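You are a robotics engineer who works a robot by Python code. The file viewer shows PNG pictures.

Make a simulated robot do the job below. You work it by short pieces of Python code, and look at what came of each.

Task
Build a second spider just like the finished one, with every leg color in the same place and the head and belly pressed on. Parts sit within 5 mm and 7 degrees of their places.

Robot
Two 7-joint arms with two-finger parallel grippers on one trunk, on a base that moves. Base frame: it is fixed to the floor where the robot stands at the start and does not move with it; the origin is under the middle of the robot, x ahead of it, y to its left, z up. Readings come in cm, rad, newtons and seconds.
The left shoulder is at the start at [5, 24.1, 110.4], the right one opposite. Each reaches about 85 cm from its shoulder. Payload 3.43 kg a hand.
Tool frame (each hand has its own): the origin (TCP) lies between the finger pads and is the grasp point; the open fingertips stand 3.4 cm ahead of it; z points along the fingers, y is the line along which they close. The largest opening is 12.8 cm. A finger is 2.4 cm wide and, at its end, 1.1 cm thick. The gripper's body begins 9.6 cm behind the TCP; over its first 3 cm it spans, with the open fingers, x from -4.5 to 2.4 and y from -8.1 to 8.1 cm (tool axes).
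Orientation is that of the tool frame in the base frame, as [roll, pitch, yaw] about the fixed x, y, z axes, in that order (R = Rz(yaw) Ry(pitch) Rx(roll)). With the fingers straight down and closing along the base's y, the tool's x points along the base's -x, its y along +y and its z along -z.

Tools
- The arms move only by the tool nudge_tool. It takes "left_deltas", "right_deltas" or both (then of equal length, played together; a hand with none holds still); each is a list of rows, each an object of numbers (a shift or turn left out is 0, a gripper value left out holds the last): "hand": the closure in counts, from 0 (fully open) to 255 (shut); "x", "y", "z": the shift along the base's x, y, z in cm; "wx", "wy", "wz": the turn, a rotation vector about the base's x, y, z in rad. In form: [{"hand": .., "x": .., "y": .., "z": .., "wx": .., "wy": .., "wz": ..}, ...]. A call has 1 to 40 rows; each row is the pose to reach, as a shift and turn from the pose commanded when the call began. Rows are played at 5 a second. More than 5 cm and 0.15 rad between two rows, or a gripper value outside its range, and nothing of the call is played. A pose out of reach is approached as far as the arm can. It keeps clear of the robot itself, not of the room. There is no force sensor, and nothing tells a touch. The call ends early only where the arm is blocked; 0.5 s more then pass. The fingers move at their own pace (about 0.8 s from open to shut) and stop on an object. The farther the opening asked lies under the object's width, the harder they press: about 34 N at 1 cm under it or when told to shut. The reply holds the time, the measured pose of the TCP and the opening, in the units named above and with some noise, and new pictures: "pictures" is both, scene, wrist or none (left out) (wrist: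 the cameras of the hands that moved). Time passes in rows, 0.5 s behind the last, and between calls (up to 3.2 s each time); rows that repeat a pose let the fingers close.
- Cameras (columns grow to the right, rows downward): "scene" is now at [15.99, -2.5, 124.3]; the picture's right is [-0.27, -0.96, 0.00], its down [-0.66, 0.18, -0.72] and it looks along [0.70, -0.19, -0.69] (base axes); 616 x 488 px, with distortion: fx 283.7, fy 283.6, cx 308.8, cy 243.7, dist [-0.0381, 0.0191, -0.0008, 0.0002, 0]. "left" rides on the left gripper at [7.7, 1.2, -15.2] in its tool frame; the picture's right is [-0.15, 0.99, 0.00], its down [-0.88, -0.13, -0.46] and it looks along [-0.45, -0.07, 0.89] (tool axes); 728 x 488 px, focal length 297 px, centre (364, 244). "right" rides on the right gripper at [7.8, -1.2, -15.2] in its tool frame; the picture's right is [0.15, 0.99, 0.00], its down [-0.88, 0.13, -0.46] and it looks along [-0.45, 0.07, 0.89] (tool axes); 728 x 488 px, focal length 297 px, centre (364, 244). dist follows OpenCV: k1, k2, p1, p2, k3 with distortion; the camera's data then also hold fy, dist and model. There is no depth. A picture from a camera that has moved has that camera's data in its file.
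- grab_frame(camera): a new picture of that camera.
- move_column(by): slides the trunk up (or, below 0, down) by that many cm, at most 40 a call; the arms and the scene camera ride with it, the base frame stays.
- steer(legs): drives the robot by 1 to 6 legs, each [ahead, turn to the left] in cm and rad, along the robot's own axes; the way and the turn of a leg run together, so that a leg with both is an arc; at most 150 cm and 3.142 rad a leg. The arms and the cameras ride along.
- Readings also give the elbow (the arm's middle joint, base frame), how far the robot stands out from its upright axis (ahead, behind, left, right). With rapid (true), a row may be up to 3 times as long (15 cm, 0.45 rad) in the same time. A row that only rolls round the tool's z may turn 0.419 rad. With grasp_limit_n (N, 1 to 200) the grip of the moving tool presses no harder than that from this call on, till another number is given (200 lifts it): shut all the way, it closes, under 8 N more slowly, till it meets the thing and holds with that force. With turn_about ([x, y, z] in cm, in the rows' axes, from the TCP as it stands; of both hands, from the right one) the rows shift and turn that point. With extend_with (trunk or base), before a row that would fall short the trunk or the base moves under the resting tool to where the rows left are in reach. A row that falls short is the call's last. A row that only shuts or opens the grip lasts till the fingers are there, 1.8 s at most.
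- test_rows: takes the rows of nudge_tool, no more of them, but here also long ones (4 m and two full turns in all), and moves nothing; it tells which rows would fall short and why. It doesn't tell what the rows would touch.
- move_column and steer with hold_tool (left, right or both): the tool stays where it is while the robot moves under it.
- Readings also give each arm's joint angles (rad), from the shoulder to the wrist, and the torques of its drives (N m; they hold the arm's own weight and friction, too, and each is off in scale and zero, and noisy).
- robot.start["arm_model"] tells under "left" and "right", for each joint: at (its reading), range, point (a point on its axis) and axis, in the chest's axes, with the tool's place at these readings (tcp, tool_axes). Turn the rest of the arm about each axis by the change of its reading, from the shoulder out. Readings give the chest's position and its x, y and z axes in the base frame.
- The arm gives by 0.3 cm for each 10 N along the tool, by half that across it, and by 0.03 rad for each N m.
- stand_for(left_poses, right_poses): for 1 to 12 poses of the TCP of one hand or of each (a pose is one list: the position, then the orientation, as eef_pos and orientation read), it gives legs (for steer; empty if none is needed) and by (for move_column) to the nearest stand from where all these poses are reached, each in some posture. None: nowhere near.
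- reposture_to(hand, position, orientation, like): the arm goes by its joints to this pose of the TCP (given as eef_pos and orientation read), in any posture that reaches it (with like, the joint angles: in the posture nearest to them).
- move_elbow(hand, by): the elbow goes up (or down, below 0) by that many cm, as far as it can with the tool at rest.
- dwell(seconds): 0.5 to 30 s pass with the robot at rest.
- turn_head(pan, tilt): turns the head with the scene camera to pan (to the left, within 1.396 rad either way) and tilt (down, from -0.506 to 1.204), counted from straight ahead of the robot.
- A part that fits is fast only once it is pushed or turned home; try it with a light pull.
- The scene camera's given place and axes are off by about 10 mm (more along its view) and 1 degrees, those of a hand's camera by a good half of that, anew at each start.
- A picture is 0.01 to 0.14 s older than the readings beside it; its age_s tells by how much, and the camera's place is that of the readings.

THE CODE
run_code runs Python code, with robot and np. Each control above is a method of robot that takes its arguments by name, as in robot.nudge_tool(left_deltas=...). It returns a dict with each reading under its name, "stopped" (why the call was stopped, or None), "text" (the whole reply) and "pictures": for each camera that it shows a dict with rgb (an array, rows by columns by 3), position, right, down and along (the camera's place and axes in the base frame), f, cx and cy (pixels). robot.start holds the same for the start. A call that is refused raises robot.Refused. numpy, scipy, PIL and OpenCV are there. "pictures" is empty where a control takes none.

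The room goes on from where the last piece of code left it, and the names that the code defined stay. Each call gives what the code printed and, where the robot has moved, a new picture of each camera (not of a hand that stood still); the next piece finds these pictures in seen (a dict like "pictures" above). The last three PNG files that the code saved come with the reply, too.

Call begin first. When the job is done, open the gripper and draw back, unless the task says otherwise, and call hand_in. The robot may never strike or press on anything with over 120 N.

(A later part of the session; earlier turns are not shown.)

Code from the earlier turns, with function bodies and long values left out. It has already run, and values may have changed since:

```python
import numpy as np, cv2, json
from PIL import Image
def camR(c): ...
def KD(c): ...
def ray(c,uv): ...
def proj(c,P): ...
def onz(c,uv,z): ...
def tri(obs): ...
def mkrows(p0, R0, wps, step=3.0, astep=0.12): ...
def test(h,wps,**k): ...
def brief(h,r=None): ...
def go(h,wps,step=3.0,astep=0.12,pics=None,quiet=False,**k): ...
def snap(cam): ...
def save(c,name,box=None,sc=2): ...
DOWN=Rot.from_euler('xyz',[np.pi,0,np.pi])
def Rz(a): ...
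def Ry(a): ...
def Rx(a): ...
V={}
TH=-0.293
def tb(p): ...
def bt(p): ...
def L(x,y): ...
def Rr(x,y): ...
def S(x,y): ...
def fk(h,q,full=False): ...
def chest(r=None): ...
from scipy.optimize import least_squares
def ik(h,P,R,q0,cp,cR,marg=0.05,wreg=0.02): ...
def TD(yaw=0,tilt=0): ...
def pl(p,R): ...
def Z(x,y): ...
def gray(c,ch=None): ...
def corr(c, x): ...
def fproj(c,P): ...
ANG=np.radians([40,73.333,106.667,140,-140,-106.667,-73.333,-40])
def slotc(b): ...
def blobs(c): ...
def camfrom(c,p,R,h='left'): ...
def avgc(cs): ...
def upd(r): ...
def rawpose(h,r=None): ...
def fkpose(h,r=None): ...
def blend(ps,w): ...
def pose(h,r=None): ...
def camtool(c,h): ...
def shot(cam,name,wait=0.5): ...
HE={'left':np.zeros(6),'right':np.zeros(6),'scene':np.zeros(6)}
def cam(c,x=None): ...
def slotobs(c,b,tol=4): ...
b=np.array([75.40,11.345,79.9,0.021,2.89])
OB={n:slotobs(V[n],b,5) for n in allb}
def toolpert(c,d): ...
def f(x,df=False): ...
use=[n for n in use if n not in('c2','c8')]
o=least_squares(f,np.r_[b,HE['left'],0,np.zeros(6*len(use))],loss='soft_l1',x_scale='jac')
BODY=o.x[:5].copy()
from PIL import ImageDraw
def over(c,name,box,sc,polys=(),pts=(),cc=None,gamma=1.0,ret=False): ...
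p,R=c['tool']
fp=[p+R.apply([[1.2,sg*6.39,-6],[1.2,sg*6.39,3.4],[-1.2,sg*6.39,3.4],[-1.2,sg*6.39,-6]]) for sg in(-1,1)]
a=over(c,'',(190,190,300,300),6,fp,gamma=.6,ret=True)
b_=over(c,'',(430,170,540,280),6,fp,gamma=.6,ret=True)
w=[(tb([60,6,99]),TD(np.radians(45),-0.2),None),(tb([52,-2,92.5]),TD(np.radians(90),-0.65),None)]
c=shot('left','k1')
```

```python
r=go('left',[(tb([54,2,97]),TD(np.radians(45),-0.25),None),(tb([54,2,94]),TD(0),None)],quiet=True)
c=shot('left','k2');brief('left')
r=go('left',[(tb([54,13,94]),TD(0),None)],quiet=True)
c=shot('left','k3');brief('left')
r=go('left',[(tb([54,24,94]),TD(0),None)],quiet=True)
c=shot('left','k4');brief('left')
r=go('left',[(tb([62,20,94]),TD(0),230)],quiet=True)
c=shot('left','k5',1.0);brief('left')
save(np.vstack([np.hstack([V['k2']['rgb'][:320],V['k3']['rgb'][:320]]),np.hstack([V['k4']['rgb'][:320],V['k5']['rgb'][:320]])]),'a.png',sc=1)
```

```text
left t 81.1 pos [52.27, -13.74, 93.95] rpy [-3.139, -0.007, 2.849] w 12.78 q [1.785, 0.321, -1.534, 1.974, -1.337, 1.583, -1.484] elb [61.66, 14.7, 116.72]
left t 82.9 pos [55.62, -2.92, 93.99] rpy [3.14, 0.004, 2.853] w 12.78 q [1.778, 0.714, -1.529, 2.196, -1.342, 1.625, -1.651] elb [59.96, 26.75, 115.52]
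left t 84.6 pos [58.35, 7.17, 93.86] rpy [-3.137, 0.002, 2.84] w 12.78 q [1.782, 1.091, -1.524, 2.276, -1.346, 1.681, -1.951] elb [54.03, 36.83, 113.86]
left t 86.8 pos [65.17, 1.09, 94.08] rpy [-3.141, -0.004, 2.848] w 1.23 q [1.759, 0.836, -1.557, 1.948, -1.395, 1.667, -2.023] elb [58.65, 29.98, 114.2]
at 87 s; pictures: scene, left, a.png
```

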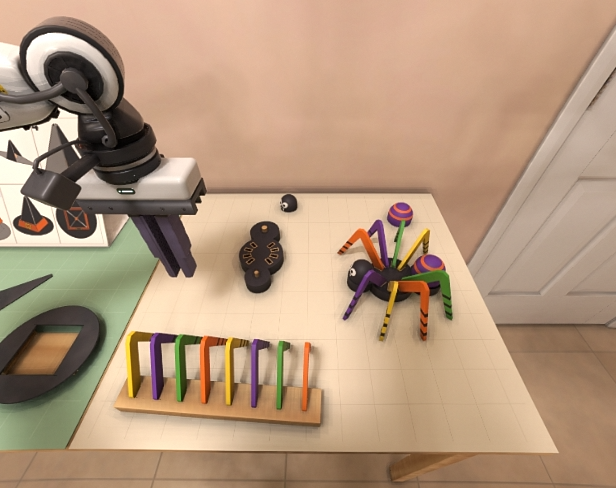

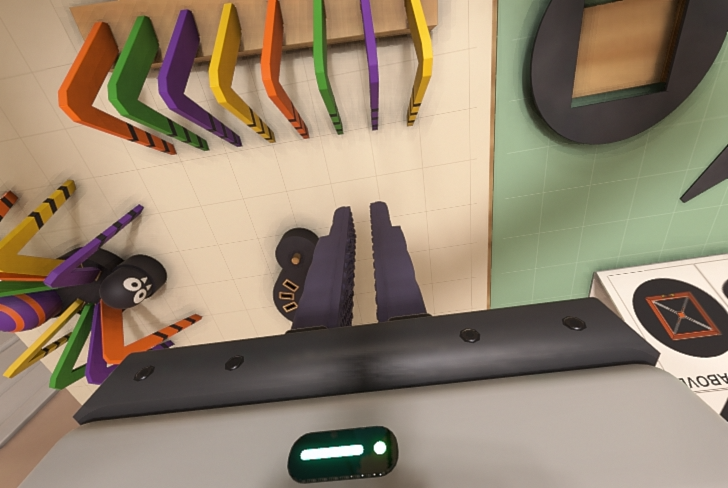

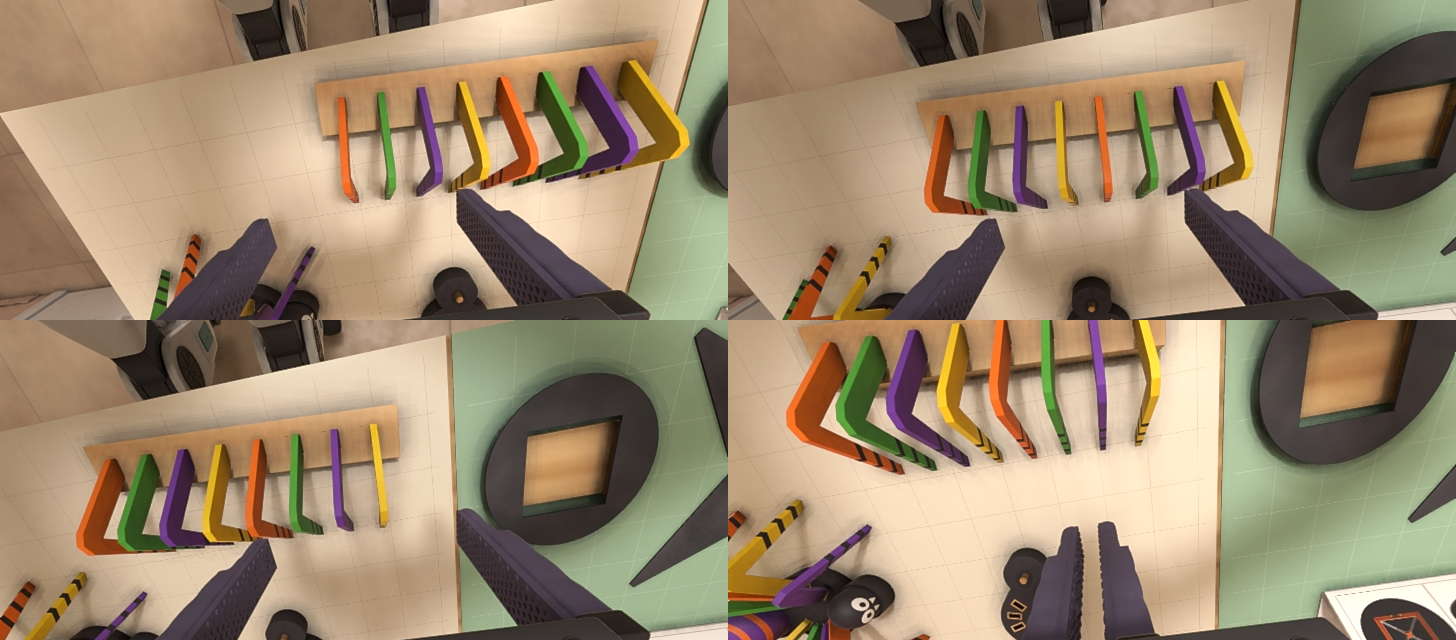

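```python
c=V['k5'];p,R=c['tool']
fp=[p+R.apply([[1.2,sg*.615,-6],[1.2,sg*.615,3.4],[-1.2,sg*.615,3.4],[-1.2,sg*.615,-6]]) for sg in(-1,1)]
over(c,'a.png',(290,190,440,340),6,fp,gamma=.6)
save(V['k2'],'b.png',(300,30,700,220),3.6)
save(V['k4'],'c.png',(60,70,420,250),4)
```

```text
at 87 s; pictures: a.png, b.png, c.png
```

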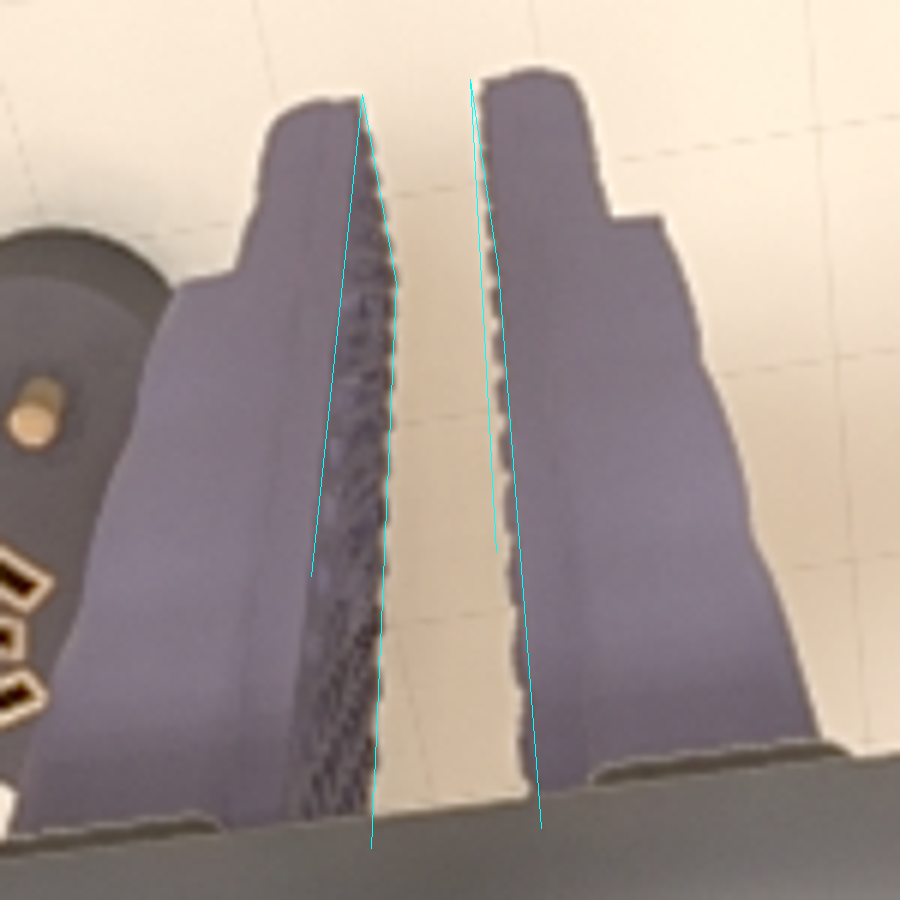

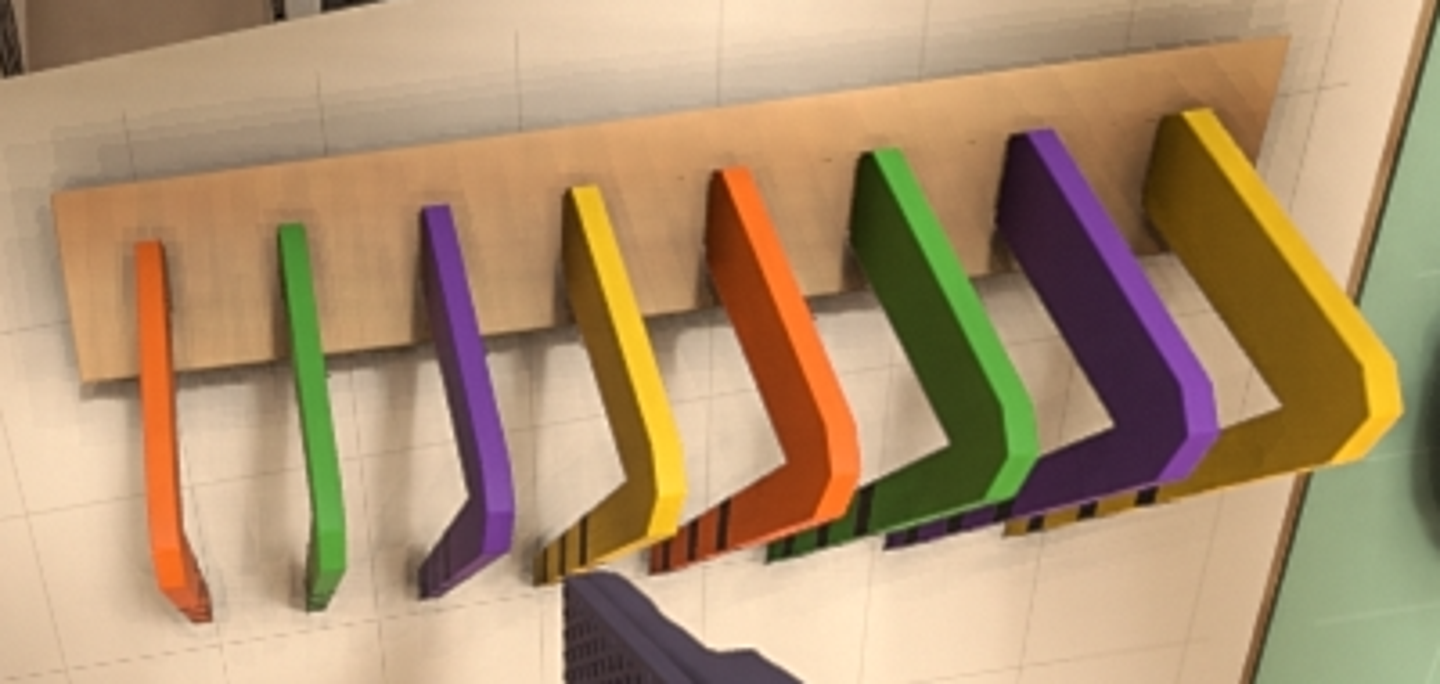

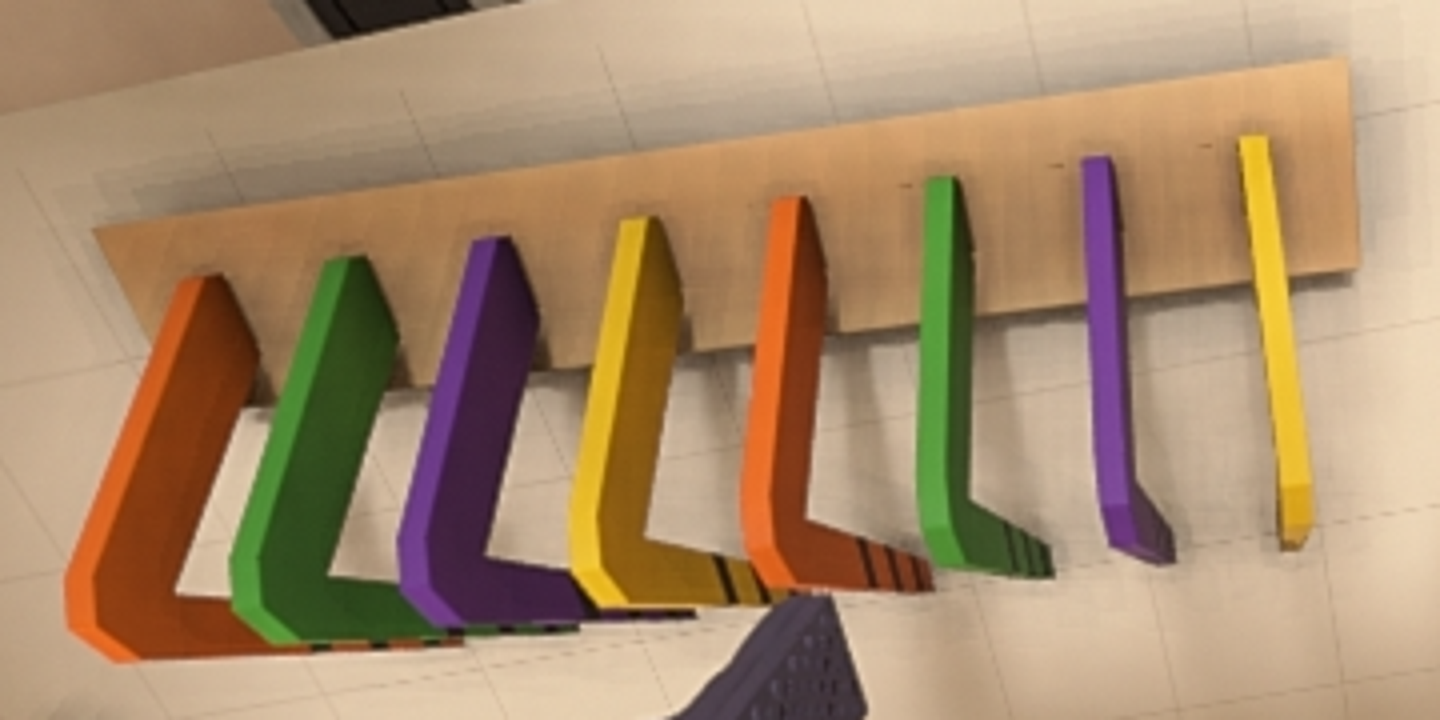

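```python
def zz(x0,y0,sc): return lambda x,y:(x0+(x+.5)/sc-.5,y0+(y+.5)/sc-.5)
A2=zz(300,30,3.6);A4=zz(60,70,4);A1=zz(230,0,4.5)
def T(*obs): 
    P,e=tri([(cam(n),uv) for n,uv in obs]);return bt(P),e
print('rack near right',T(('k2',A2(52,194)),('k4',A4(94,230)),('k1',A1(953,452))))
print('rack near left',T(('k2',A2(1289,35)),('k4',A4(1348,55))))
print('rack far right',T(('k2',A2(82,383)),('k1',A1(711,487))))
print('root0 -v',T(('k2',A2(136,242)),('k4',A4(185,277)),('k1',A1(877,572))))
print('root0 +v',T(('k2',A2(161,240)),('k4',A4(214,273))))
print('root7 -v',T(('k2',A2(1181,113)),('k4',A4(1240,137))))
print('root7 +v',T(('k2',A2(1211,108)),('k4',A4(1268,135))))
print('top0 -v',T(('k2',A2(158,583)),('k4',A4(68,625)),('k1',A1(603,912))))
print('top7 -v',T(('k2',A2(1370,413)),('k4',A4(1284,529))))
print('top7 +v',T(('k2',A2(1405,410)),('k4',A4(1313,526))))
def rect(c,o,ex,ey,W,H,res=0.02):
    cc=cam(c);xs=np.arange(0,W,res);ys=np.arange(0,H,res)
    G=np.array(o)+xs[None,:,None]*np.array(ex)+ys[:,None,None]*np.array(ey)
    uv=fproj(cc,G.reshape(-1,3)).reshape(len(ys),len(xs),2).astype(np.float32)
    return cv2.remap(cc['rgb'],uv[...,0],uv[...,1],cv2.INTER_CUBIC)
```

```text
rack near right (array([44.818, -0.916, 80.271]), [array([0.8, 0.3]), array([-1.3, -0.8]), array([-0.6, -0.4])])
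rack near left (array([45.789, 28.069, 80.048]), [array([-0.1,  0.3]), array([-0. , -0.3])])
rack far right (array([49.108, -1.13 , 80.498]), [array([-0.1, -0.2]), array([-0.2,  0.1])])
root0 -v (array([46.119,  0.999, 80.818]), [array([ 1.2, -0.1]), array([-1.5, -0.4]), array([-0.6, -0.7])])
root0 +v (array([46.175,  1.475, 80.393]), [array([0. , 0.3]), array([-0.1, -0.2])])
root7 -v (array([47.017, 25.488, 80.681]), [array([-0. ,  0.2]), array([-0. , -0.2])])
root7 +v (array([47.042, 26.1  , 80.754]), [array([-0.1,  0.6]), array([-0.1, -0.5])])
top0 -v (array([52.122,  0.777, 87.755]), [array([ 0. , -6.1]), array([-0.6,  3. ]), array([-3. ,  0.4])])
top7 -v (array([53.163, 25.196, 87.777]), [array([0.5, 6.5]), array([-1.2, -6. ])])
top7 +v (array([53.16 , 25.748, 87.89 ]), [array([0.4, 6.4]), array([-1.2, -5.9])])
at 87 s; pictures: none, as the robot has not moved
```

```python
ya=np.radians(-1.9);ex=tb([np.cos(ya),np.sin(ya),0])
def gridim(im,res,x0,ytop):
    I=Image.fromarray(im);d=ImageDraw.Draw(I)
    for k in range(int(np.ceil(x0)),int(x0+im.shape[1]*res)+1):
        X=(k-x0)/res;d.line([(X,0),(X,im.shape[0])],fill=(0,200,255),width=1);d.text((X+2,2),str(k),fill=(0,0,255))
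    for k in range(int(ytop-im.shape[0]*res),int(ytop)+1):
        Y=(ytop-k)/res;d.line([(0,Y),(im.shape[1],Y)],fill=(0,200,255),width=1);d.text((2,Y+2),str(k),fill=(0,0,255))
    return np.array(I)
a=rect('k1',tb([46.15,0.98,90])-2*ex,ex,[0,0,-1],15,14,0.0125)
save(gridim(a,0.0125,-2,90),'a.png',sc=1)
a=rect('k2',tb([47.0,25.52,90])-2*ex,ex,[0,0,-1],15,14,0.0125)
save(gridim(a,0.0125,-2,90),'b.png',sc=1)
```

```text
at 87 s; pictures: a.png, b.png
```

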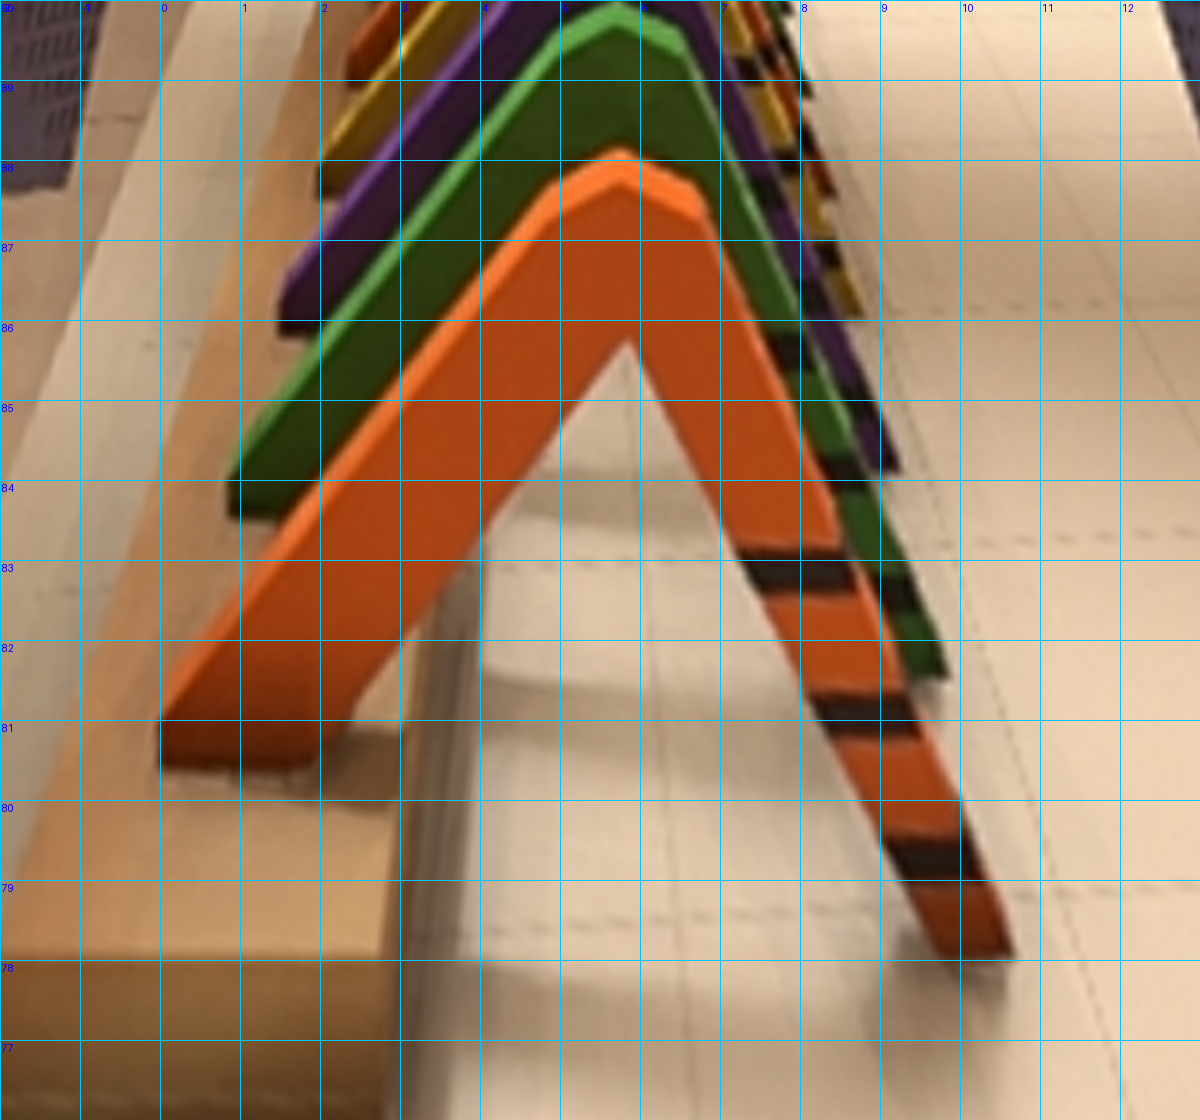

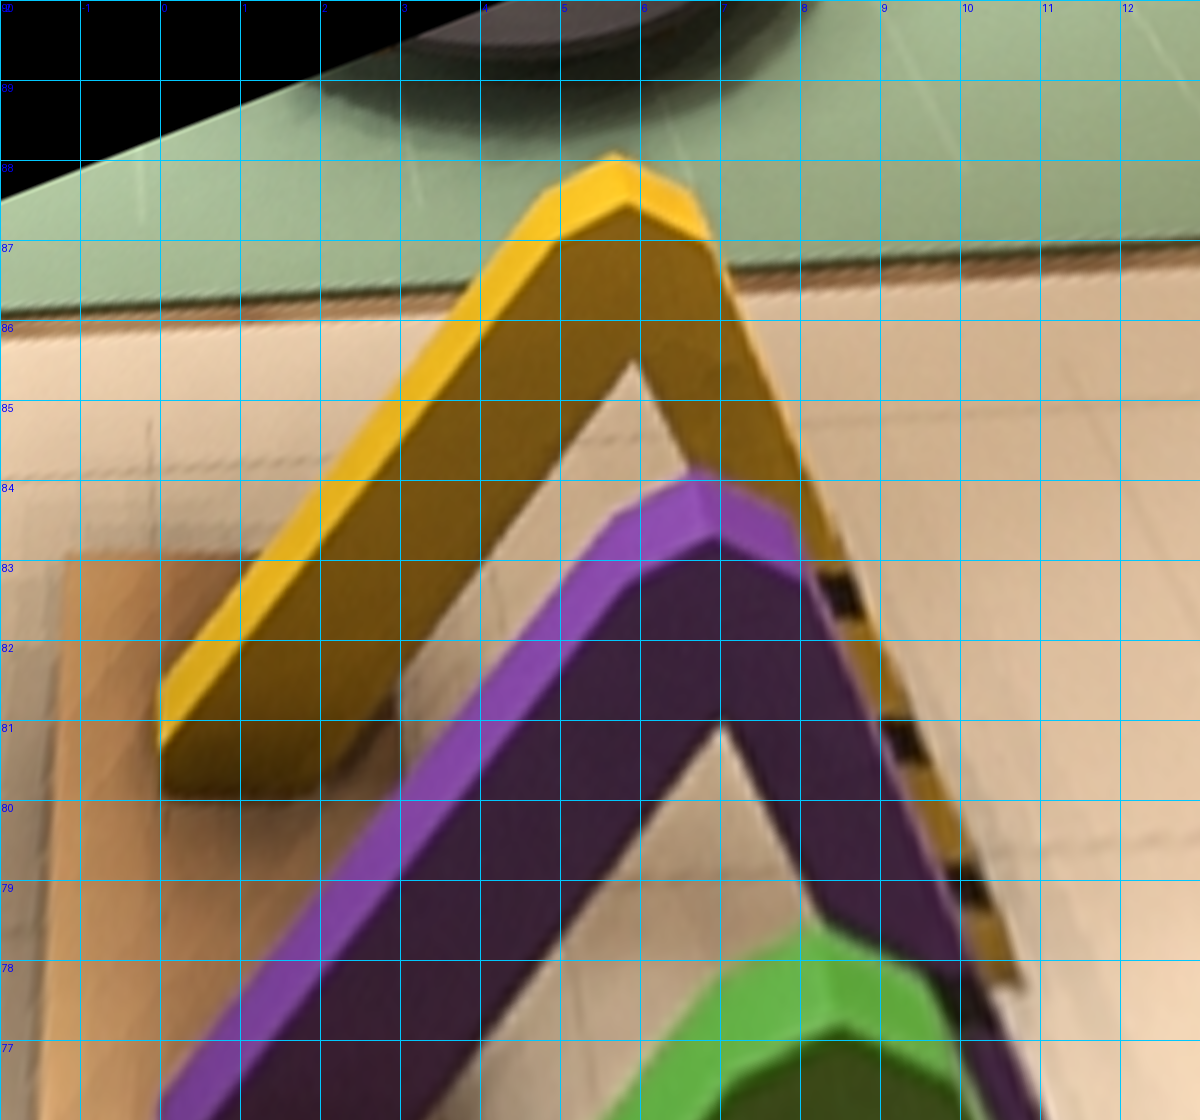

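```python
POLY=np.array([(-0.95,0),(-0.95,0.55),(3.97,6.9),(4.85,7.35),(5.87,6.88),(9.75,-2.35),(8.9,-2.35),(4.92,5.4),(0.95,0)],float)
THK=0.5
def legpts(poly,y,pz): 
    p,R=pz;return p+R.apply(np.c_[poly[:,0],np.full(len(poly),y),poly[:,1]])
def legwire(pz,poly=None,th=None):
    poly=POLY if poly is None else poly;th=th or THK
    a=legpts(poly,-th/2,pz);b=legpts(poly,th/2,pz)
    return [np.r_[a,a[:1]],np.r_[b,b[:1]]]
SS=4
def fillleg(buf,cc,pz,val,poly,th):
    a=fproj(cc,legpts(poly,-th/2,pz));b=fproj(cc,legpts(poly,th/2,pz));n=len(poly)
    fs=[a,b]+[np.array([a[i],a[(i+1)%n],b[(i+1)%n],b[i]]) for i in range(n)]
    for f_ in fs: cv2.fillPoly(buf,[np.round(((f_+.5)*SS-.5)*16).astype(np.int32)],int(val),shift=4)
def fingerboxes(w):
    out=[]
    for sg in(-1,1):
        for z0,z1,t in[(0,3.45,1.15),(-9.6,0.1,2.05)]:
            out.append(np.array([[x,sg*(w/2-.03+y),z] for x in(-1.25,1.25) for y in(0,t) for z in(z0,z1)]))
    return out
def fillgrip(buf,cc,tool,w,val,own):
    p,R=tool
    for bx in fingerboxes(w):
        uv=fproj(cc,p+R.apply(bx));cv2.fillConvexPoly(buf,cv2.convexHull(np.round((uv+.5)*SS-.5).astype(np.int32)),val)
    if own=='left': cv2.fillPoly(buf,[SS*np.array([(60,410),(100,348),(600,288),(660,305),(728,380),(728,488),(0,488)])],val)
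    if own=='right': cv2.fillPoly(buf,[SS*np.array([(70,315),(125,270),(600,322),(728,450),(728,488),(0,488),(0,400)])],val)
def samples(c,poses,idx,poly=None,th=None,cc=None,sp=0.25,grip=True,skip=(),gap=2.0,extra=None):
    poly=POLY if poly is None else poly;th=th or THK;cc=cc or cam(c)
    H,W=c['rgb'].shape[:2];buf=np.zeros((H*SS,W*SS),np.uint8)
    dist=[abs(R.inv().apply(cc['position']-p)[1]) for p,R in poses]
    for i in np.argsort(dist)[::-1]: fillleg(buf,cc,poses[i],i+1,poly,th)
    if grip and c['cam']!='scene': fillgrip(buf,cc,c['tool'],c['rd'][c['cam']+'_gripper_width'] if 'rd' in c else 12.8,255,c['cam'])
    if extra: extra(buf,cc)
    S=[];n=len(poly)
    def idat(uv):
        q=np.round((uv+.5)*SS-.5).astype(int);ok=(q[:,0]>=12)&(q[:,0]<W*SS-12)&(q[:,1]>=12)&(q[:,1]<H*SS-12)
        r=np.full(len(q),255);r[ok]=buf[q[ok,1],q[ok,0]];return r
    for k in idx:
        segs=[(i,(i+1)%n,sg,sg) for i in range(n) if i not in skip for sg in(-1,1)]+[(i,i,-1,1) for i in range(n) if i not in skip and (i-1)%n not in skip]
        for i,j,s0,s1 in segs:
            A=np.array([poly[i,0],s0*th/2,poly[i,1]]);B=np.array([poly[j,0],s1*th/2,poly[j,1]])
            p,R=poses[k];e=fproj(cc,p+R.apply([A,B]));Lp=np.linalg.norm(e[1]-e[0])
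            if Lp<3.5: continue
            m=max(1,int((Lp-3)/2.0));t=(1.5+(Lp-3)*(np.arange(m)+.5)/m)/Lp
            uv=fproj(cc,p+R.apply(A+(B-A)*t[:,None]));tg=(e[1]-e[0])/Lp;nr=np.array([-tg[1],tg[0]])
            for sg in(-1,1):
                nn=nr*sg;oo=idat(uv+nn*.4)
                ok=(idat(uv-nn*.6)==k+1)&(idat(uv-nn*gap)==k+1)&(oo!=k+1)&(idat(uv+nn*gap)==oo)&(idat(uv+nn*(gap+1.5))!=255)&(oo!=255)
                ok&=np.array([(o_==0) or dist[o_-1]>dist[k] if o_!=255 else False for o_ in oo])
                for a in np.where(ok)[0]: S.append((k,i,j,s0,s1,t[a],*uv[a],*nn))
    return np.array(S).reshape(-1,10)
def edgesearch(c,uv,nn,rng=2.5,thr=12,ch=None):
    if '_f' not in c: c['_f']=c['rgb'].astype(np.float32)
    im=c['_f'];ts=np.arange(-rng-1,rng+1.01,0.25);tg=np.c_[-nn[:,1],nn[:,0]]
    pr=0
    for o_ in(-.7,0,.7):
        G=(uv[:,None]+ts[None,:,None]*nn[:,None]+o_*tg[:,None]).astype(np.float32)
        pr=pr+cv2.remap(im,G[...,0],G[...,1],cv2.INTER_CUBIC)/3
    if ch is not None: pr=ch(pr)
    d=pr[:,4:]-pr[:,:-4];g=np.linalg.norm(d,axis=2) if d.ndim==3 else d;tt=ts[2:-2]
    k=np.argmax(g[:,1:-1]*(1-0.25*(tt[1:-1]/rng)**2),1)+1;ar=np.arange(len(k))
    a,b_,c_=g[ar,k-1],g[ar,k],g[ar,k+1];off=np.clip(0.5*(a-c_)/np.minimum(a-2*b_+c_,-1e-6),-1,1)
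    t=tt[k]+off*.25
    return uv+t[:,None]*nn,(b_>thr)&(abs(t)<rng+.1)
def sampxyz(S,poses,poly,th):
    i=S[:,1].astype(int);j=S[:,2].astype(int);t=S[:,5:6]
    A=np.c_[poly[i,0],S[:,3]*th/2,poly[i,1]];B=np.c_[poly[j,0],S[:,4]*th/2,poly[j,1]];Pl=A+(B-A)*t;out=np.zeros_like(Pl)
    for k in np.unique(S[:,0]).astype(int):
        m=S[:,0]==k;out[m]=poses[k][0]+poses[k][1].apply(Pl[m])
    return out
def mkpose(x): # u,v,z,yaw,pitch,roll in table frame
    return tb(x[:3]),Rz(TH+x[3])*Ry(x[4])*Rx(x[5])
RK=np.array([[47.1+0.117*i,1.2+3.5*i,80.25,ya,0,0] for i in range(8)])
kv=['k1','k2','k3','k4','k5']
dv=np.zeros((len(kv),6));RK0=RK.copy()
for it in range(4):
    poses=[mkpose(x) for x in RK];D=[]
    for a,n in enumerate(kv):
        c=toolpert(V[n],dv[a]);S=samples(c,poses,range(8),skip=(8,));e,ok=edgesearch(V[n],S[:,6:8],S[:,8:10],rng=[3,2.5,2,1.5][it]);D.append((S[ok],e[ok]))
    P0_=POLY.copy()
    def unpack(x):
        po=P0_.copy();po[1:8]=x[48:62].reshape(7,2);po[0,0]=po[1,0];po[8,0]=x[62]
        return x[:48].reshape(8,6),po,x[63],x[64:].reshape(-1,6)
    def f(x):
        rk,po,th,d=unpack(x);ps=[mkpose(q) for q in rk];out=[]
        for a,n in enumerate(kv):
            S,e=D[a];out.append(((fproj(cam(toolpert(V[n],d[a])),sampxyz(S,ps,po,th))-e)*S[:,8:10]).sum(1)/0.4)
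        return np.concatenate(out+[(d/[.03,.03,.03,.0007,.0007,.0007]).ravel()*2,(rk[:,4:]/0.005).ravel(),[(po[1,0]+.95)/.001,(rk[:,2].mean()-80.25)/.001],(po[1:8]-P0_[1:8]).ravel()/.2])
    o=least_squares(f,np.r_[RK.ravel(),POLY[1:8].ravel(),POLY[8,0],THK,dv.ravel()],loss='soft_l1',x_scale='jac',max_nfev=8)
    RK,POLY,THK,dv=unpack(o.x);print(it,len(o.fun),np.median(abs(o.fun))*.4)
print(np.c_[RK[:,:3],np.degrees(RK[:,3:])]);print(POLY,THK);print(dv*[1,1,1,1000,1000,1000])
poses=[mkpose(x) for x in RK]
over(toolpert(V['k3'],dv[2]),'a.png',(180,50,540,230),4,sum([legwire(p) for p in poses],[]))
```

```text
0 4202 0.1405370346209023
1 4194 0.13104537847043157
2 4175 0.1228146969893484
3 4197 0.11849576841382288
[[47.065  1.234 80.244 -1.995 -0.061 -0.128]
 [47.181  4.749 80.268 -2.134  0.023 -0.02 ]
 [47.304  8.221 80.251 -2.065 -0.037 -0.115]
 [47.426 11.717 80.277 -2.015  0.066 -0.068]
 [47.55  15.209 80.266 -2.013  0.    -0.002]
 [47.672 18.691 80.275 -1.911  0.036 -0.024]
 [47.796 22.198 80.239 -2.02   0.06  -0.056]
 [47.923 25.711 80.181 -2.049 -0.128 -0.071]]
[[-0.95   0.   ]
 [-0.95   0.668]
 [ 3.934  6.957]
 [ 4.841  7.471]
 [ 5.835  6.975]
 [ 9.784 -2.31 ]
 [ 8.814 -2.282]
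 [ 4.945  5.488]
 [ 0.893  0.   ]] 0.5812376931396782
[[ 0.005 -0.011 -0.073  0.208 -0.075  2.573]
 [ 0.018  0.127 -0.    -1.157  0.04  -0.541]
 [ 0.025 -0.012 -0.02  -0.326 -0.016  0.045]
 [-0.098 -0.007  0.029 -0.081 -0.091 -0.056]
 [-0.092  0.013  0.049  0.586  0.453 -0.628]]
at 87 s; pictures: a.png
```

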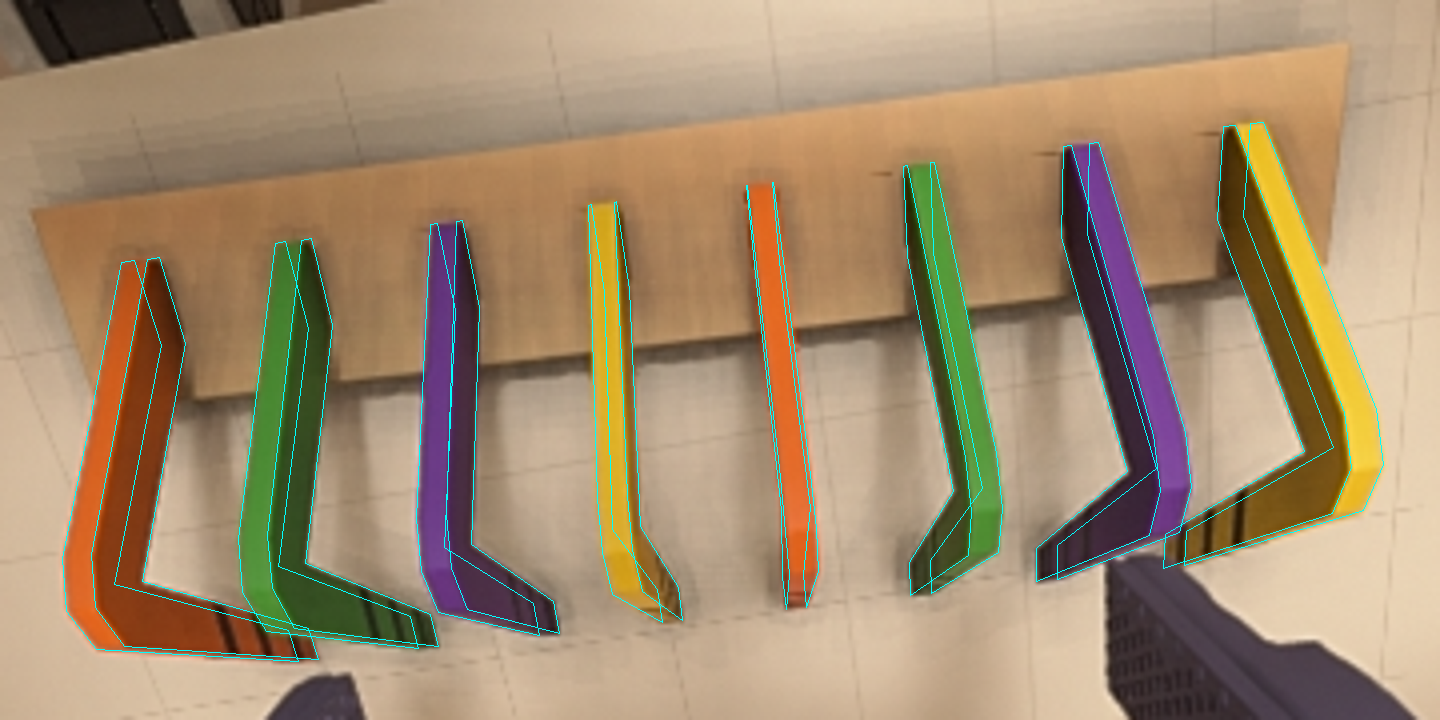

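```python
# top view of the body, averaged over views
eb=tb([np.cos(BODY[3]),np.sin(BODY[3]),0]);el=np.cross([0,0,1],eb)
def bodytop(n,z): return rect(n,tb([BODY[0],BODY[1],z])-11*eb+5*el,eb,-el,22,10,0.016)
a=np.mean([bodytop(n,80.45).astype(float) for n in ['b40','b75','b110','b145','b215','b250','b285']],0).astype(np.uint8)
save(gridim((255*(a/255.)**.7).astype(np.uint8),0.016,-11,5),'a.png',sc=1)
# peg tops
def pegobs(n,guess,rad=14):
    c=V[n];uv=fproj(cam(c),guess);x0,y0=int(uv[0])-rad,int(uv[1])-rad
    return x0,y0
ims=[]
for n in ['b0','b110','b180','b250','c9','k1']:
    row=[]
    for rr in(-6.2,7):
        uv=fproj(cam(n),tb([BODY[0],BODY[1],81])+rr*eb);x0,y0=int(uv[0])-15,int(uv[1])-15
        row.append(over(n,'',(x0,y0,x0+30,y0+30),8,gamma=.7,ret=True));print(n,x0,y0)
    ims.append(np.vstack(row))
save(np.hstack(ims),'b.png',sc=1)
save(V['c10'],'c.png',(0,50,260,320),4)
```

```text
b0 340 91
b0 364 240
b110 413 138
b110 255 108
b180 351 197
b180 320 28
b250 273 161
b250 412 76
c9 330 74
c9 358 216
k1 210 208
k1 108 223
at 87 s; pictures: a.png, b.png, c.png
```

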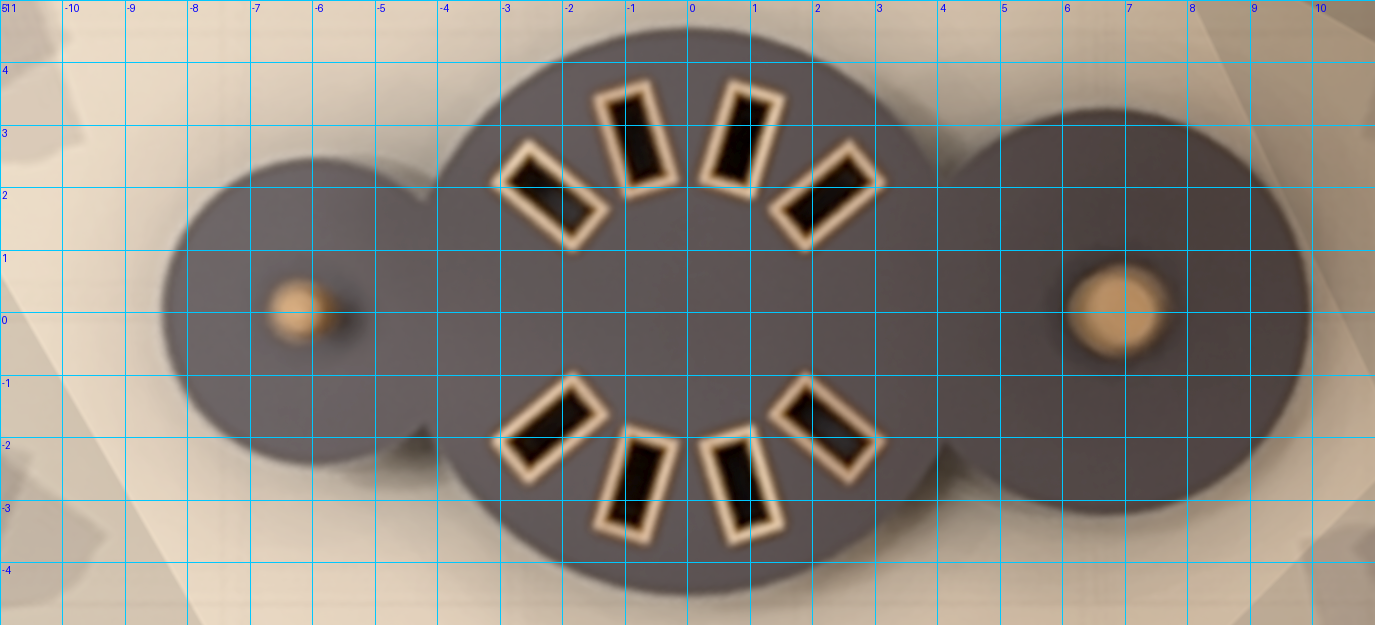

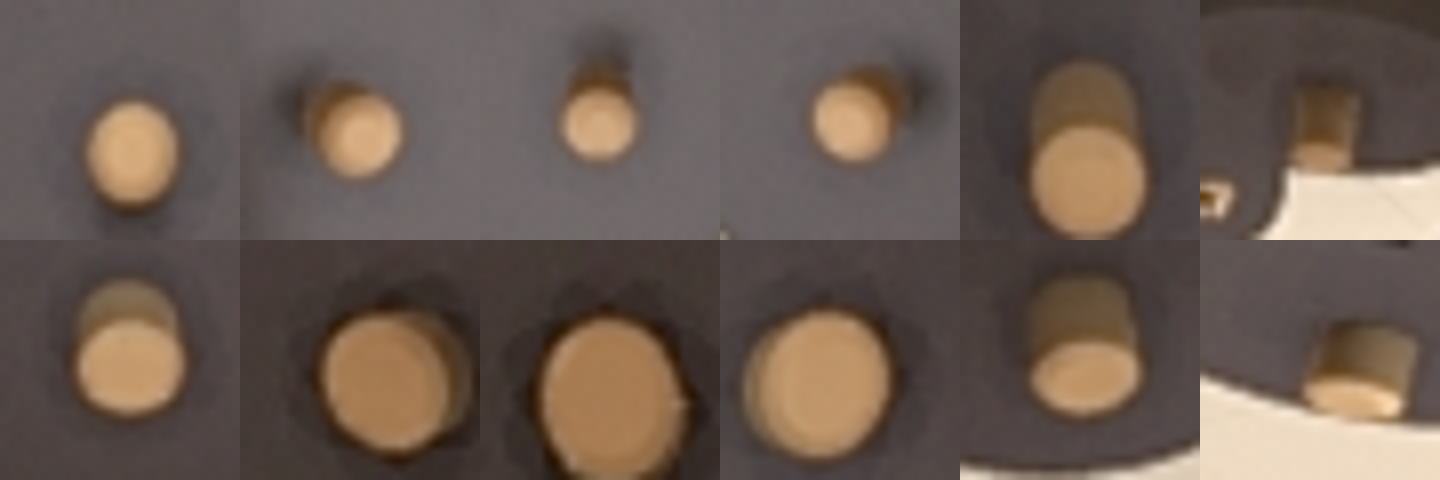

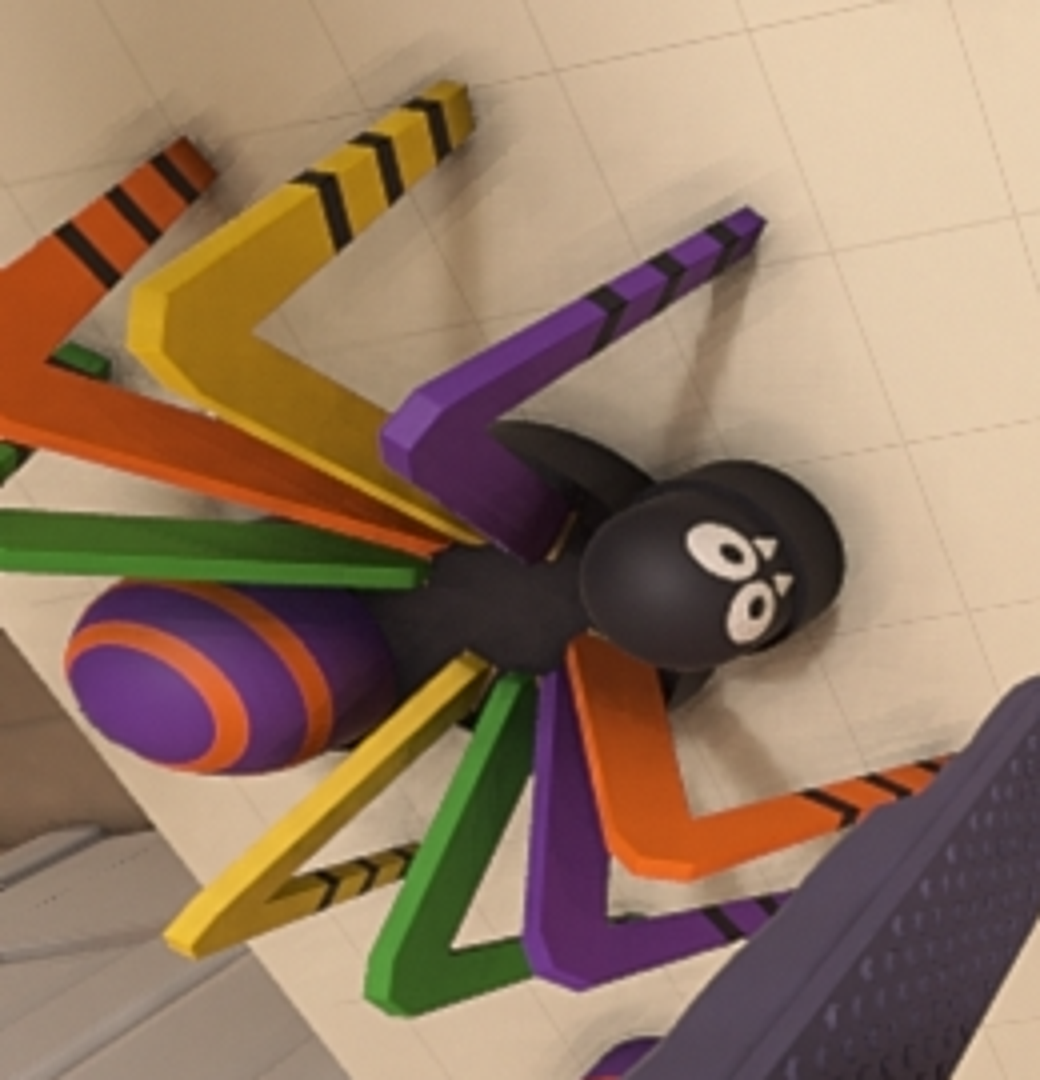

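```python
def PZ(x0,y0,x,y): return (x0+((x%240)+.5)/8-.5,y0+((y%240)+.5)/8-.5)
Pp,e=T(('b0',PZ(340,91,133,153)),('b110',PZ(413,138,364,135)),('b180',PZ(351,197,599,124)),('b250',PZ(273,161,852,122)),('c9',PZ(330,74,1088,183)),('k1',PZ(210,208,1320,158)));print(Pp,e)
Pq,e=T(('b0',PZ(364,240,130,368)),('b110',PZ(255,108,385,383)),('b180',PZ(320,28,607,398)),('b250',PZ(412,76,828,384)),('c9',PZ(358,216,1085,378)),('k1',PZ(108,223,1354,398)));print(Pq,e)
for P in(Pp,Pq): print(Rz(-BODY[3]).apply(P-BODY[:3]))
A10=zz(0,50,4)
def spposes(m,r0=2.9):
    return [mkpose([m[0]+r0*np.cos(m[3]+a),m[1]+r0*np.sin(m[3]+a),m[2],m[3]+a,0,0]) for a in ANG]
cc=cam('c10');kn=bt(onz(cc,[A10(145,325),A10(400,440),A10(650,872),A10(560,980),A10(385,1005),A10(180,945)],87.7));print(kn)
def f(m):
    a=m[2]+ANG[[2,3,4,5,6,7]];return (np.c_[m[0]+7.75*np.cos(a),m[1]+7.75*np.sin(a)]-kn[:,:2]).ravel()
def f(m):
    a=m[2]+ANG[[5,4,3,2,1,0]];return (np.c_[m[0]+7.75*np.cos(a),m[1]+7.75*np.sin(a)]-kn[:,:2]).ravel()
o=least_squares(f,[70,-16,-1.5]);print(o.x,o.fun)
```

```text
[69.38  11.223 81.457] [array([-0.2, -0.3]), array([-0.3,  0.3]), array([-0. ,  0.7]), array([-0.4,  0.3]), array([0.9, 0.1]), array([-0.9, -0.5])]
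[82.061 11.502 81.495] [array([ 0. , -0.2]), array([0.3, 0.1]), array([0. , 0.9]), array([-0.5,  0. ]), array([0.8, 0.4]), array([-1.4, -0.3])]
[-6.009  0.032  1.165]
[6.675 0.028 1.203]
[[ 62.2   -12.457  87.7  ]
 [ 64.909  -8.886  87.7  ]
 [ 75.139  -8.586  87.7  ]
 [ 77.772 -12.221  87.7  ]
 [ 77.821 -16.915  87.7  ]
 [ 75.355 -20.798  87.7  ]]
[ 70.157 -14.708  -1.553] [ 0.493 -0.163  0.159  0.023 -0.11  -0.096 -0.233 -0.13  -0.201  0.12  -0.11   0.245]
at 87 s; pictures: none, as the robot has not moved
```

```python
M=np.array([70.2,-14.7,80.3,-1.56,2.9]);mv=['c10','c8','c7','b0','k5','c3','c4','c9']
for it in range(6):
    poses=spposes(M[:4],M[4]);D=[]
    for n in mv:
        S=samples(V[n],poses,range(8),skip=(8,0));e,ok=edgesearch(V[n],S[:,6:8],S[:,8:10],rng=[5,4,3,2.5,2,1.5][it]);D.append((S[ok],e[ok]))
    def f(x):
        ps=spposes(x[:4],x[4])
        return np.concatenate([((fproj(cam(n),sampxyz(S,ps,POLY,THK))-e)*S[:,8:10]).sum(1)/0.5 for n,(S,e) in zip(mv,D)])
    o=least_squares(f,M,loss='soft_l1');M=o.x;print(M,np.median(abs(o.fun))*.5,len(o.fun))
poses=spposes(M[:4],M[4])
over('c10','a.png',(0,50,260,320),4,sum([legwire(p) for p in poses],[]))
```

```text
[ 70.111 -14.853  80.287  -1.551   2.954] 0.47978041463690224 5048
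[ 70.104 -14.856  80.288  -1.551   2.955] 0.4367962074250792 4992
[ 70.105 -14.858  80.283  -1.551   2.958] 0.4332142352012532 4988
[ 70.104 -14.858  80.283  -1.551   2.958] 0.4273793466242788 4992
[ 70.105 -14.861  80.281  -1.551   2.959] 0.4162225271207136 4933
[ 70.106 -14.864  80.28   -1.551   2.961] 0.4088028360789802 4834
at 87 s; pictures: a.png
```

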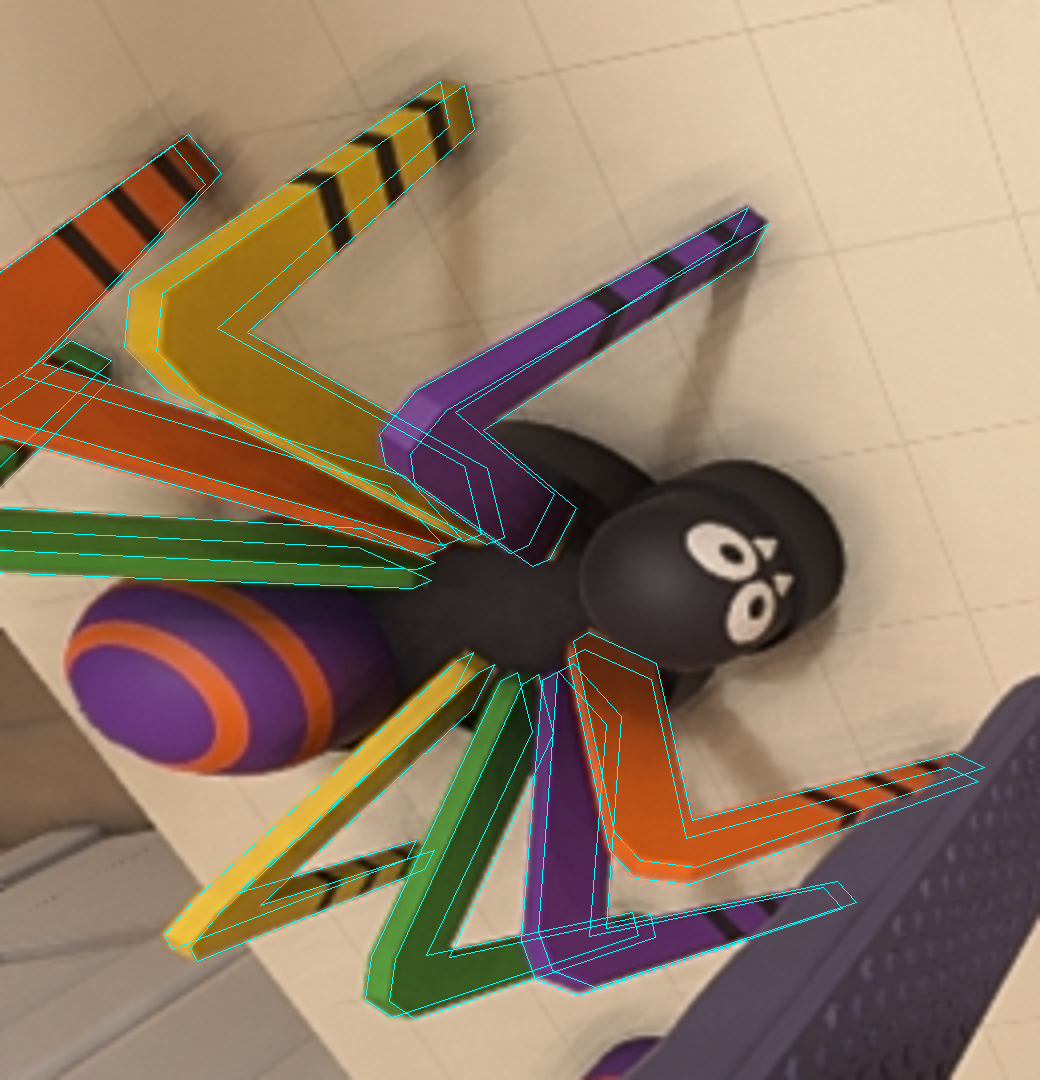

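```python
MODEL=M.copy();R0=2.94;THK=0.59
COL=['yellow','green','purple','orange','purple','yellow','orange','green']
RCOL=['orange','green','purple','yellow']*2
inrack=list(range(8));placed={}
def W(w): return 255*(1-(w+0.03)/12.83)
GX,GZ=1.95,5.4
GREL=(np.array([GX,0,GZ]),DOWN)   # tool in leg frame
def mul(a,b): return a[0]+a[1].apply(b[0]),a[1]*b[1]
def inv(a): return -a[1].inv().apply(a[0]),a[1].inv()
def fitrack(c,rngs=(3,2,1.5),only=None):
    # common shift (u,v,z,yaw) of the rack legs as seen in this picture
    x=np.zeros(4);ids=inrack if only is None else only
    cen=RK[ids,:3].mean(0)
    def ps(x): return [mkpose(np.r_[cen+Rz(x[3]).apply(RK[i,:3]-cen)+x[:3],RK[i,3]+x[3],0,0]) for i in inrack]
    for rg in rngs:
        S=samples(c,ps(x),[inrack.index(i) for i in ids],skip=(8,));e,ok=edgesearch(c,S[:,6:8],S[:,8:10],rng=rg);S=S[ok];e=e[ok];cc=cam(c)
        o=least_squares(lambda x:np.r_[((fproj(cc,sampxyz(S,ps(x),POLY,THK))-e)*S[:,8:10]).sum(1)/0.3,x[2]/0.02],x,loss='soft_l1');x=o.x
    return x,dict(zip(inrack,ps(x))),np.median(abs(o.fun))*.3,len(S)
RK[:,2]=80.27;RK[:,3]=np.radians(-2.03);RK[:,4:]=0
g=mul(mkpose(RK[0]),GREL)
r=go('left',[(g[0]+[0,0,9],g[1],W(1.7)),(g[0]+[0,0,5],g[1],W(1.7),1.5)])
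c=shot('left','g0a');x,ps,e,n=fitrack(c);print(x,e,n)
rel=mul(inv(ps[0]),c['tool']);print(rel[0],(rel[1]*DOWN.inv()).as_rotvec())
over(c,'a.png',(260,80,520,330),4,sum([legwire(p) for p in ps.values()],[]))
```

```text
left t 89.4 pos [47.44, -13.14, 90.88] rpy [3.138, 0.002, 2.817] w 1.72 q [1.754, 0.265, -1.583, 2.121, -1.401, 1.513, -1.326] elb [61.68, 13.19, 115.72]
   err [ 0.131 -0.046  0.051] [ 0.003 -0.002  0.004]
[-0.023  0.006 -0.084 -0.   ] 0.14010902727355262 824
[ 2.128  0.003 10.559] [ 0.003 -0.002  0.004]
at 90 s; pictures: scene, left, a.png
```

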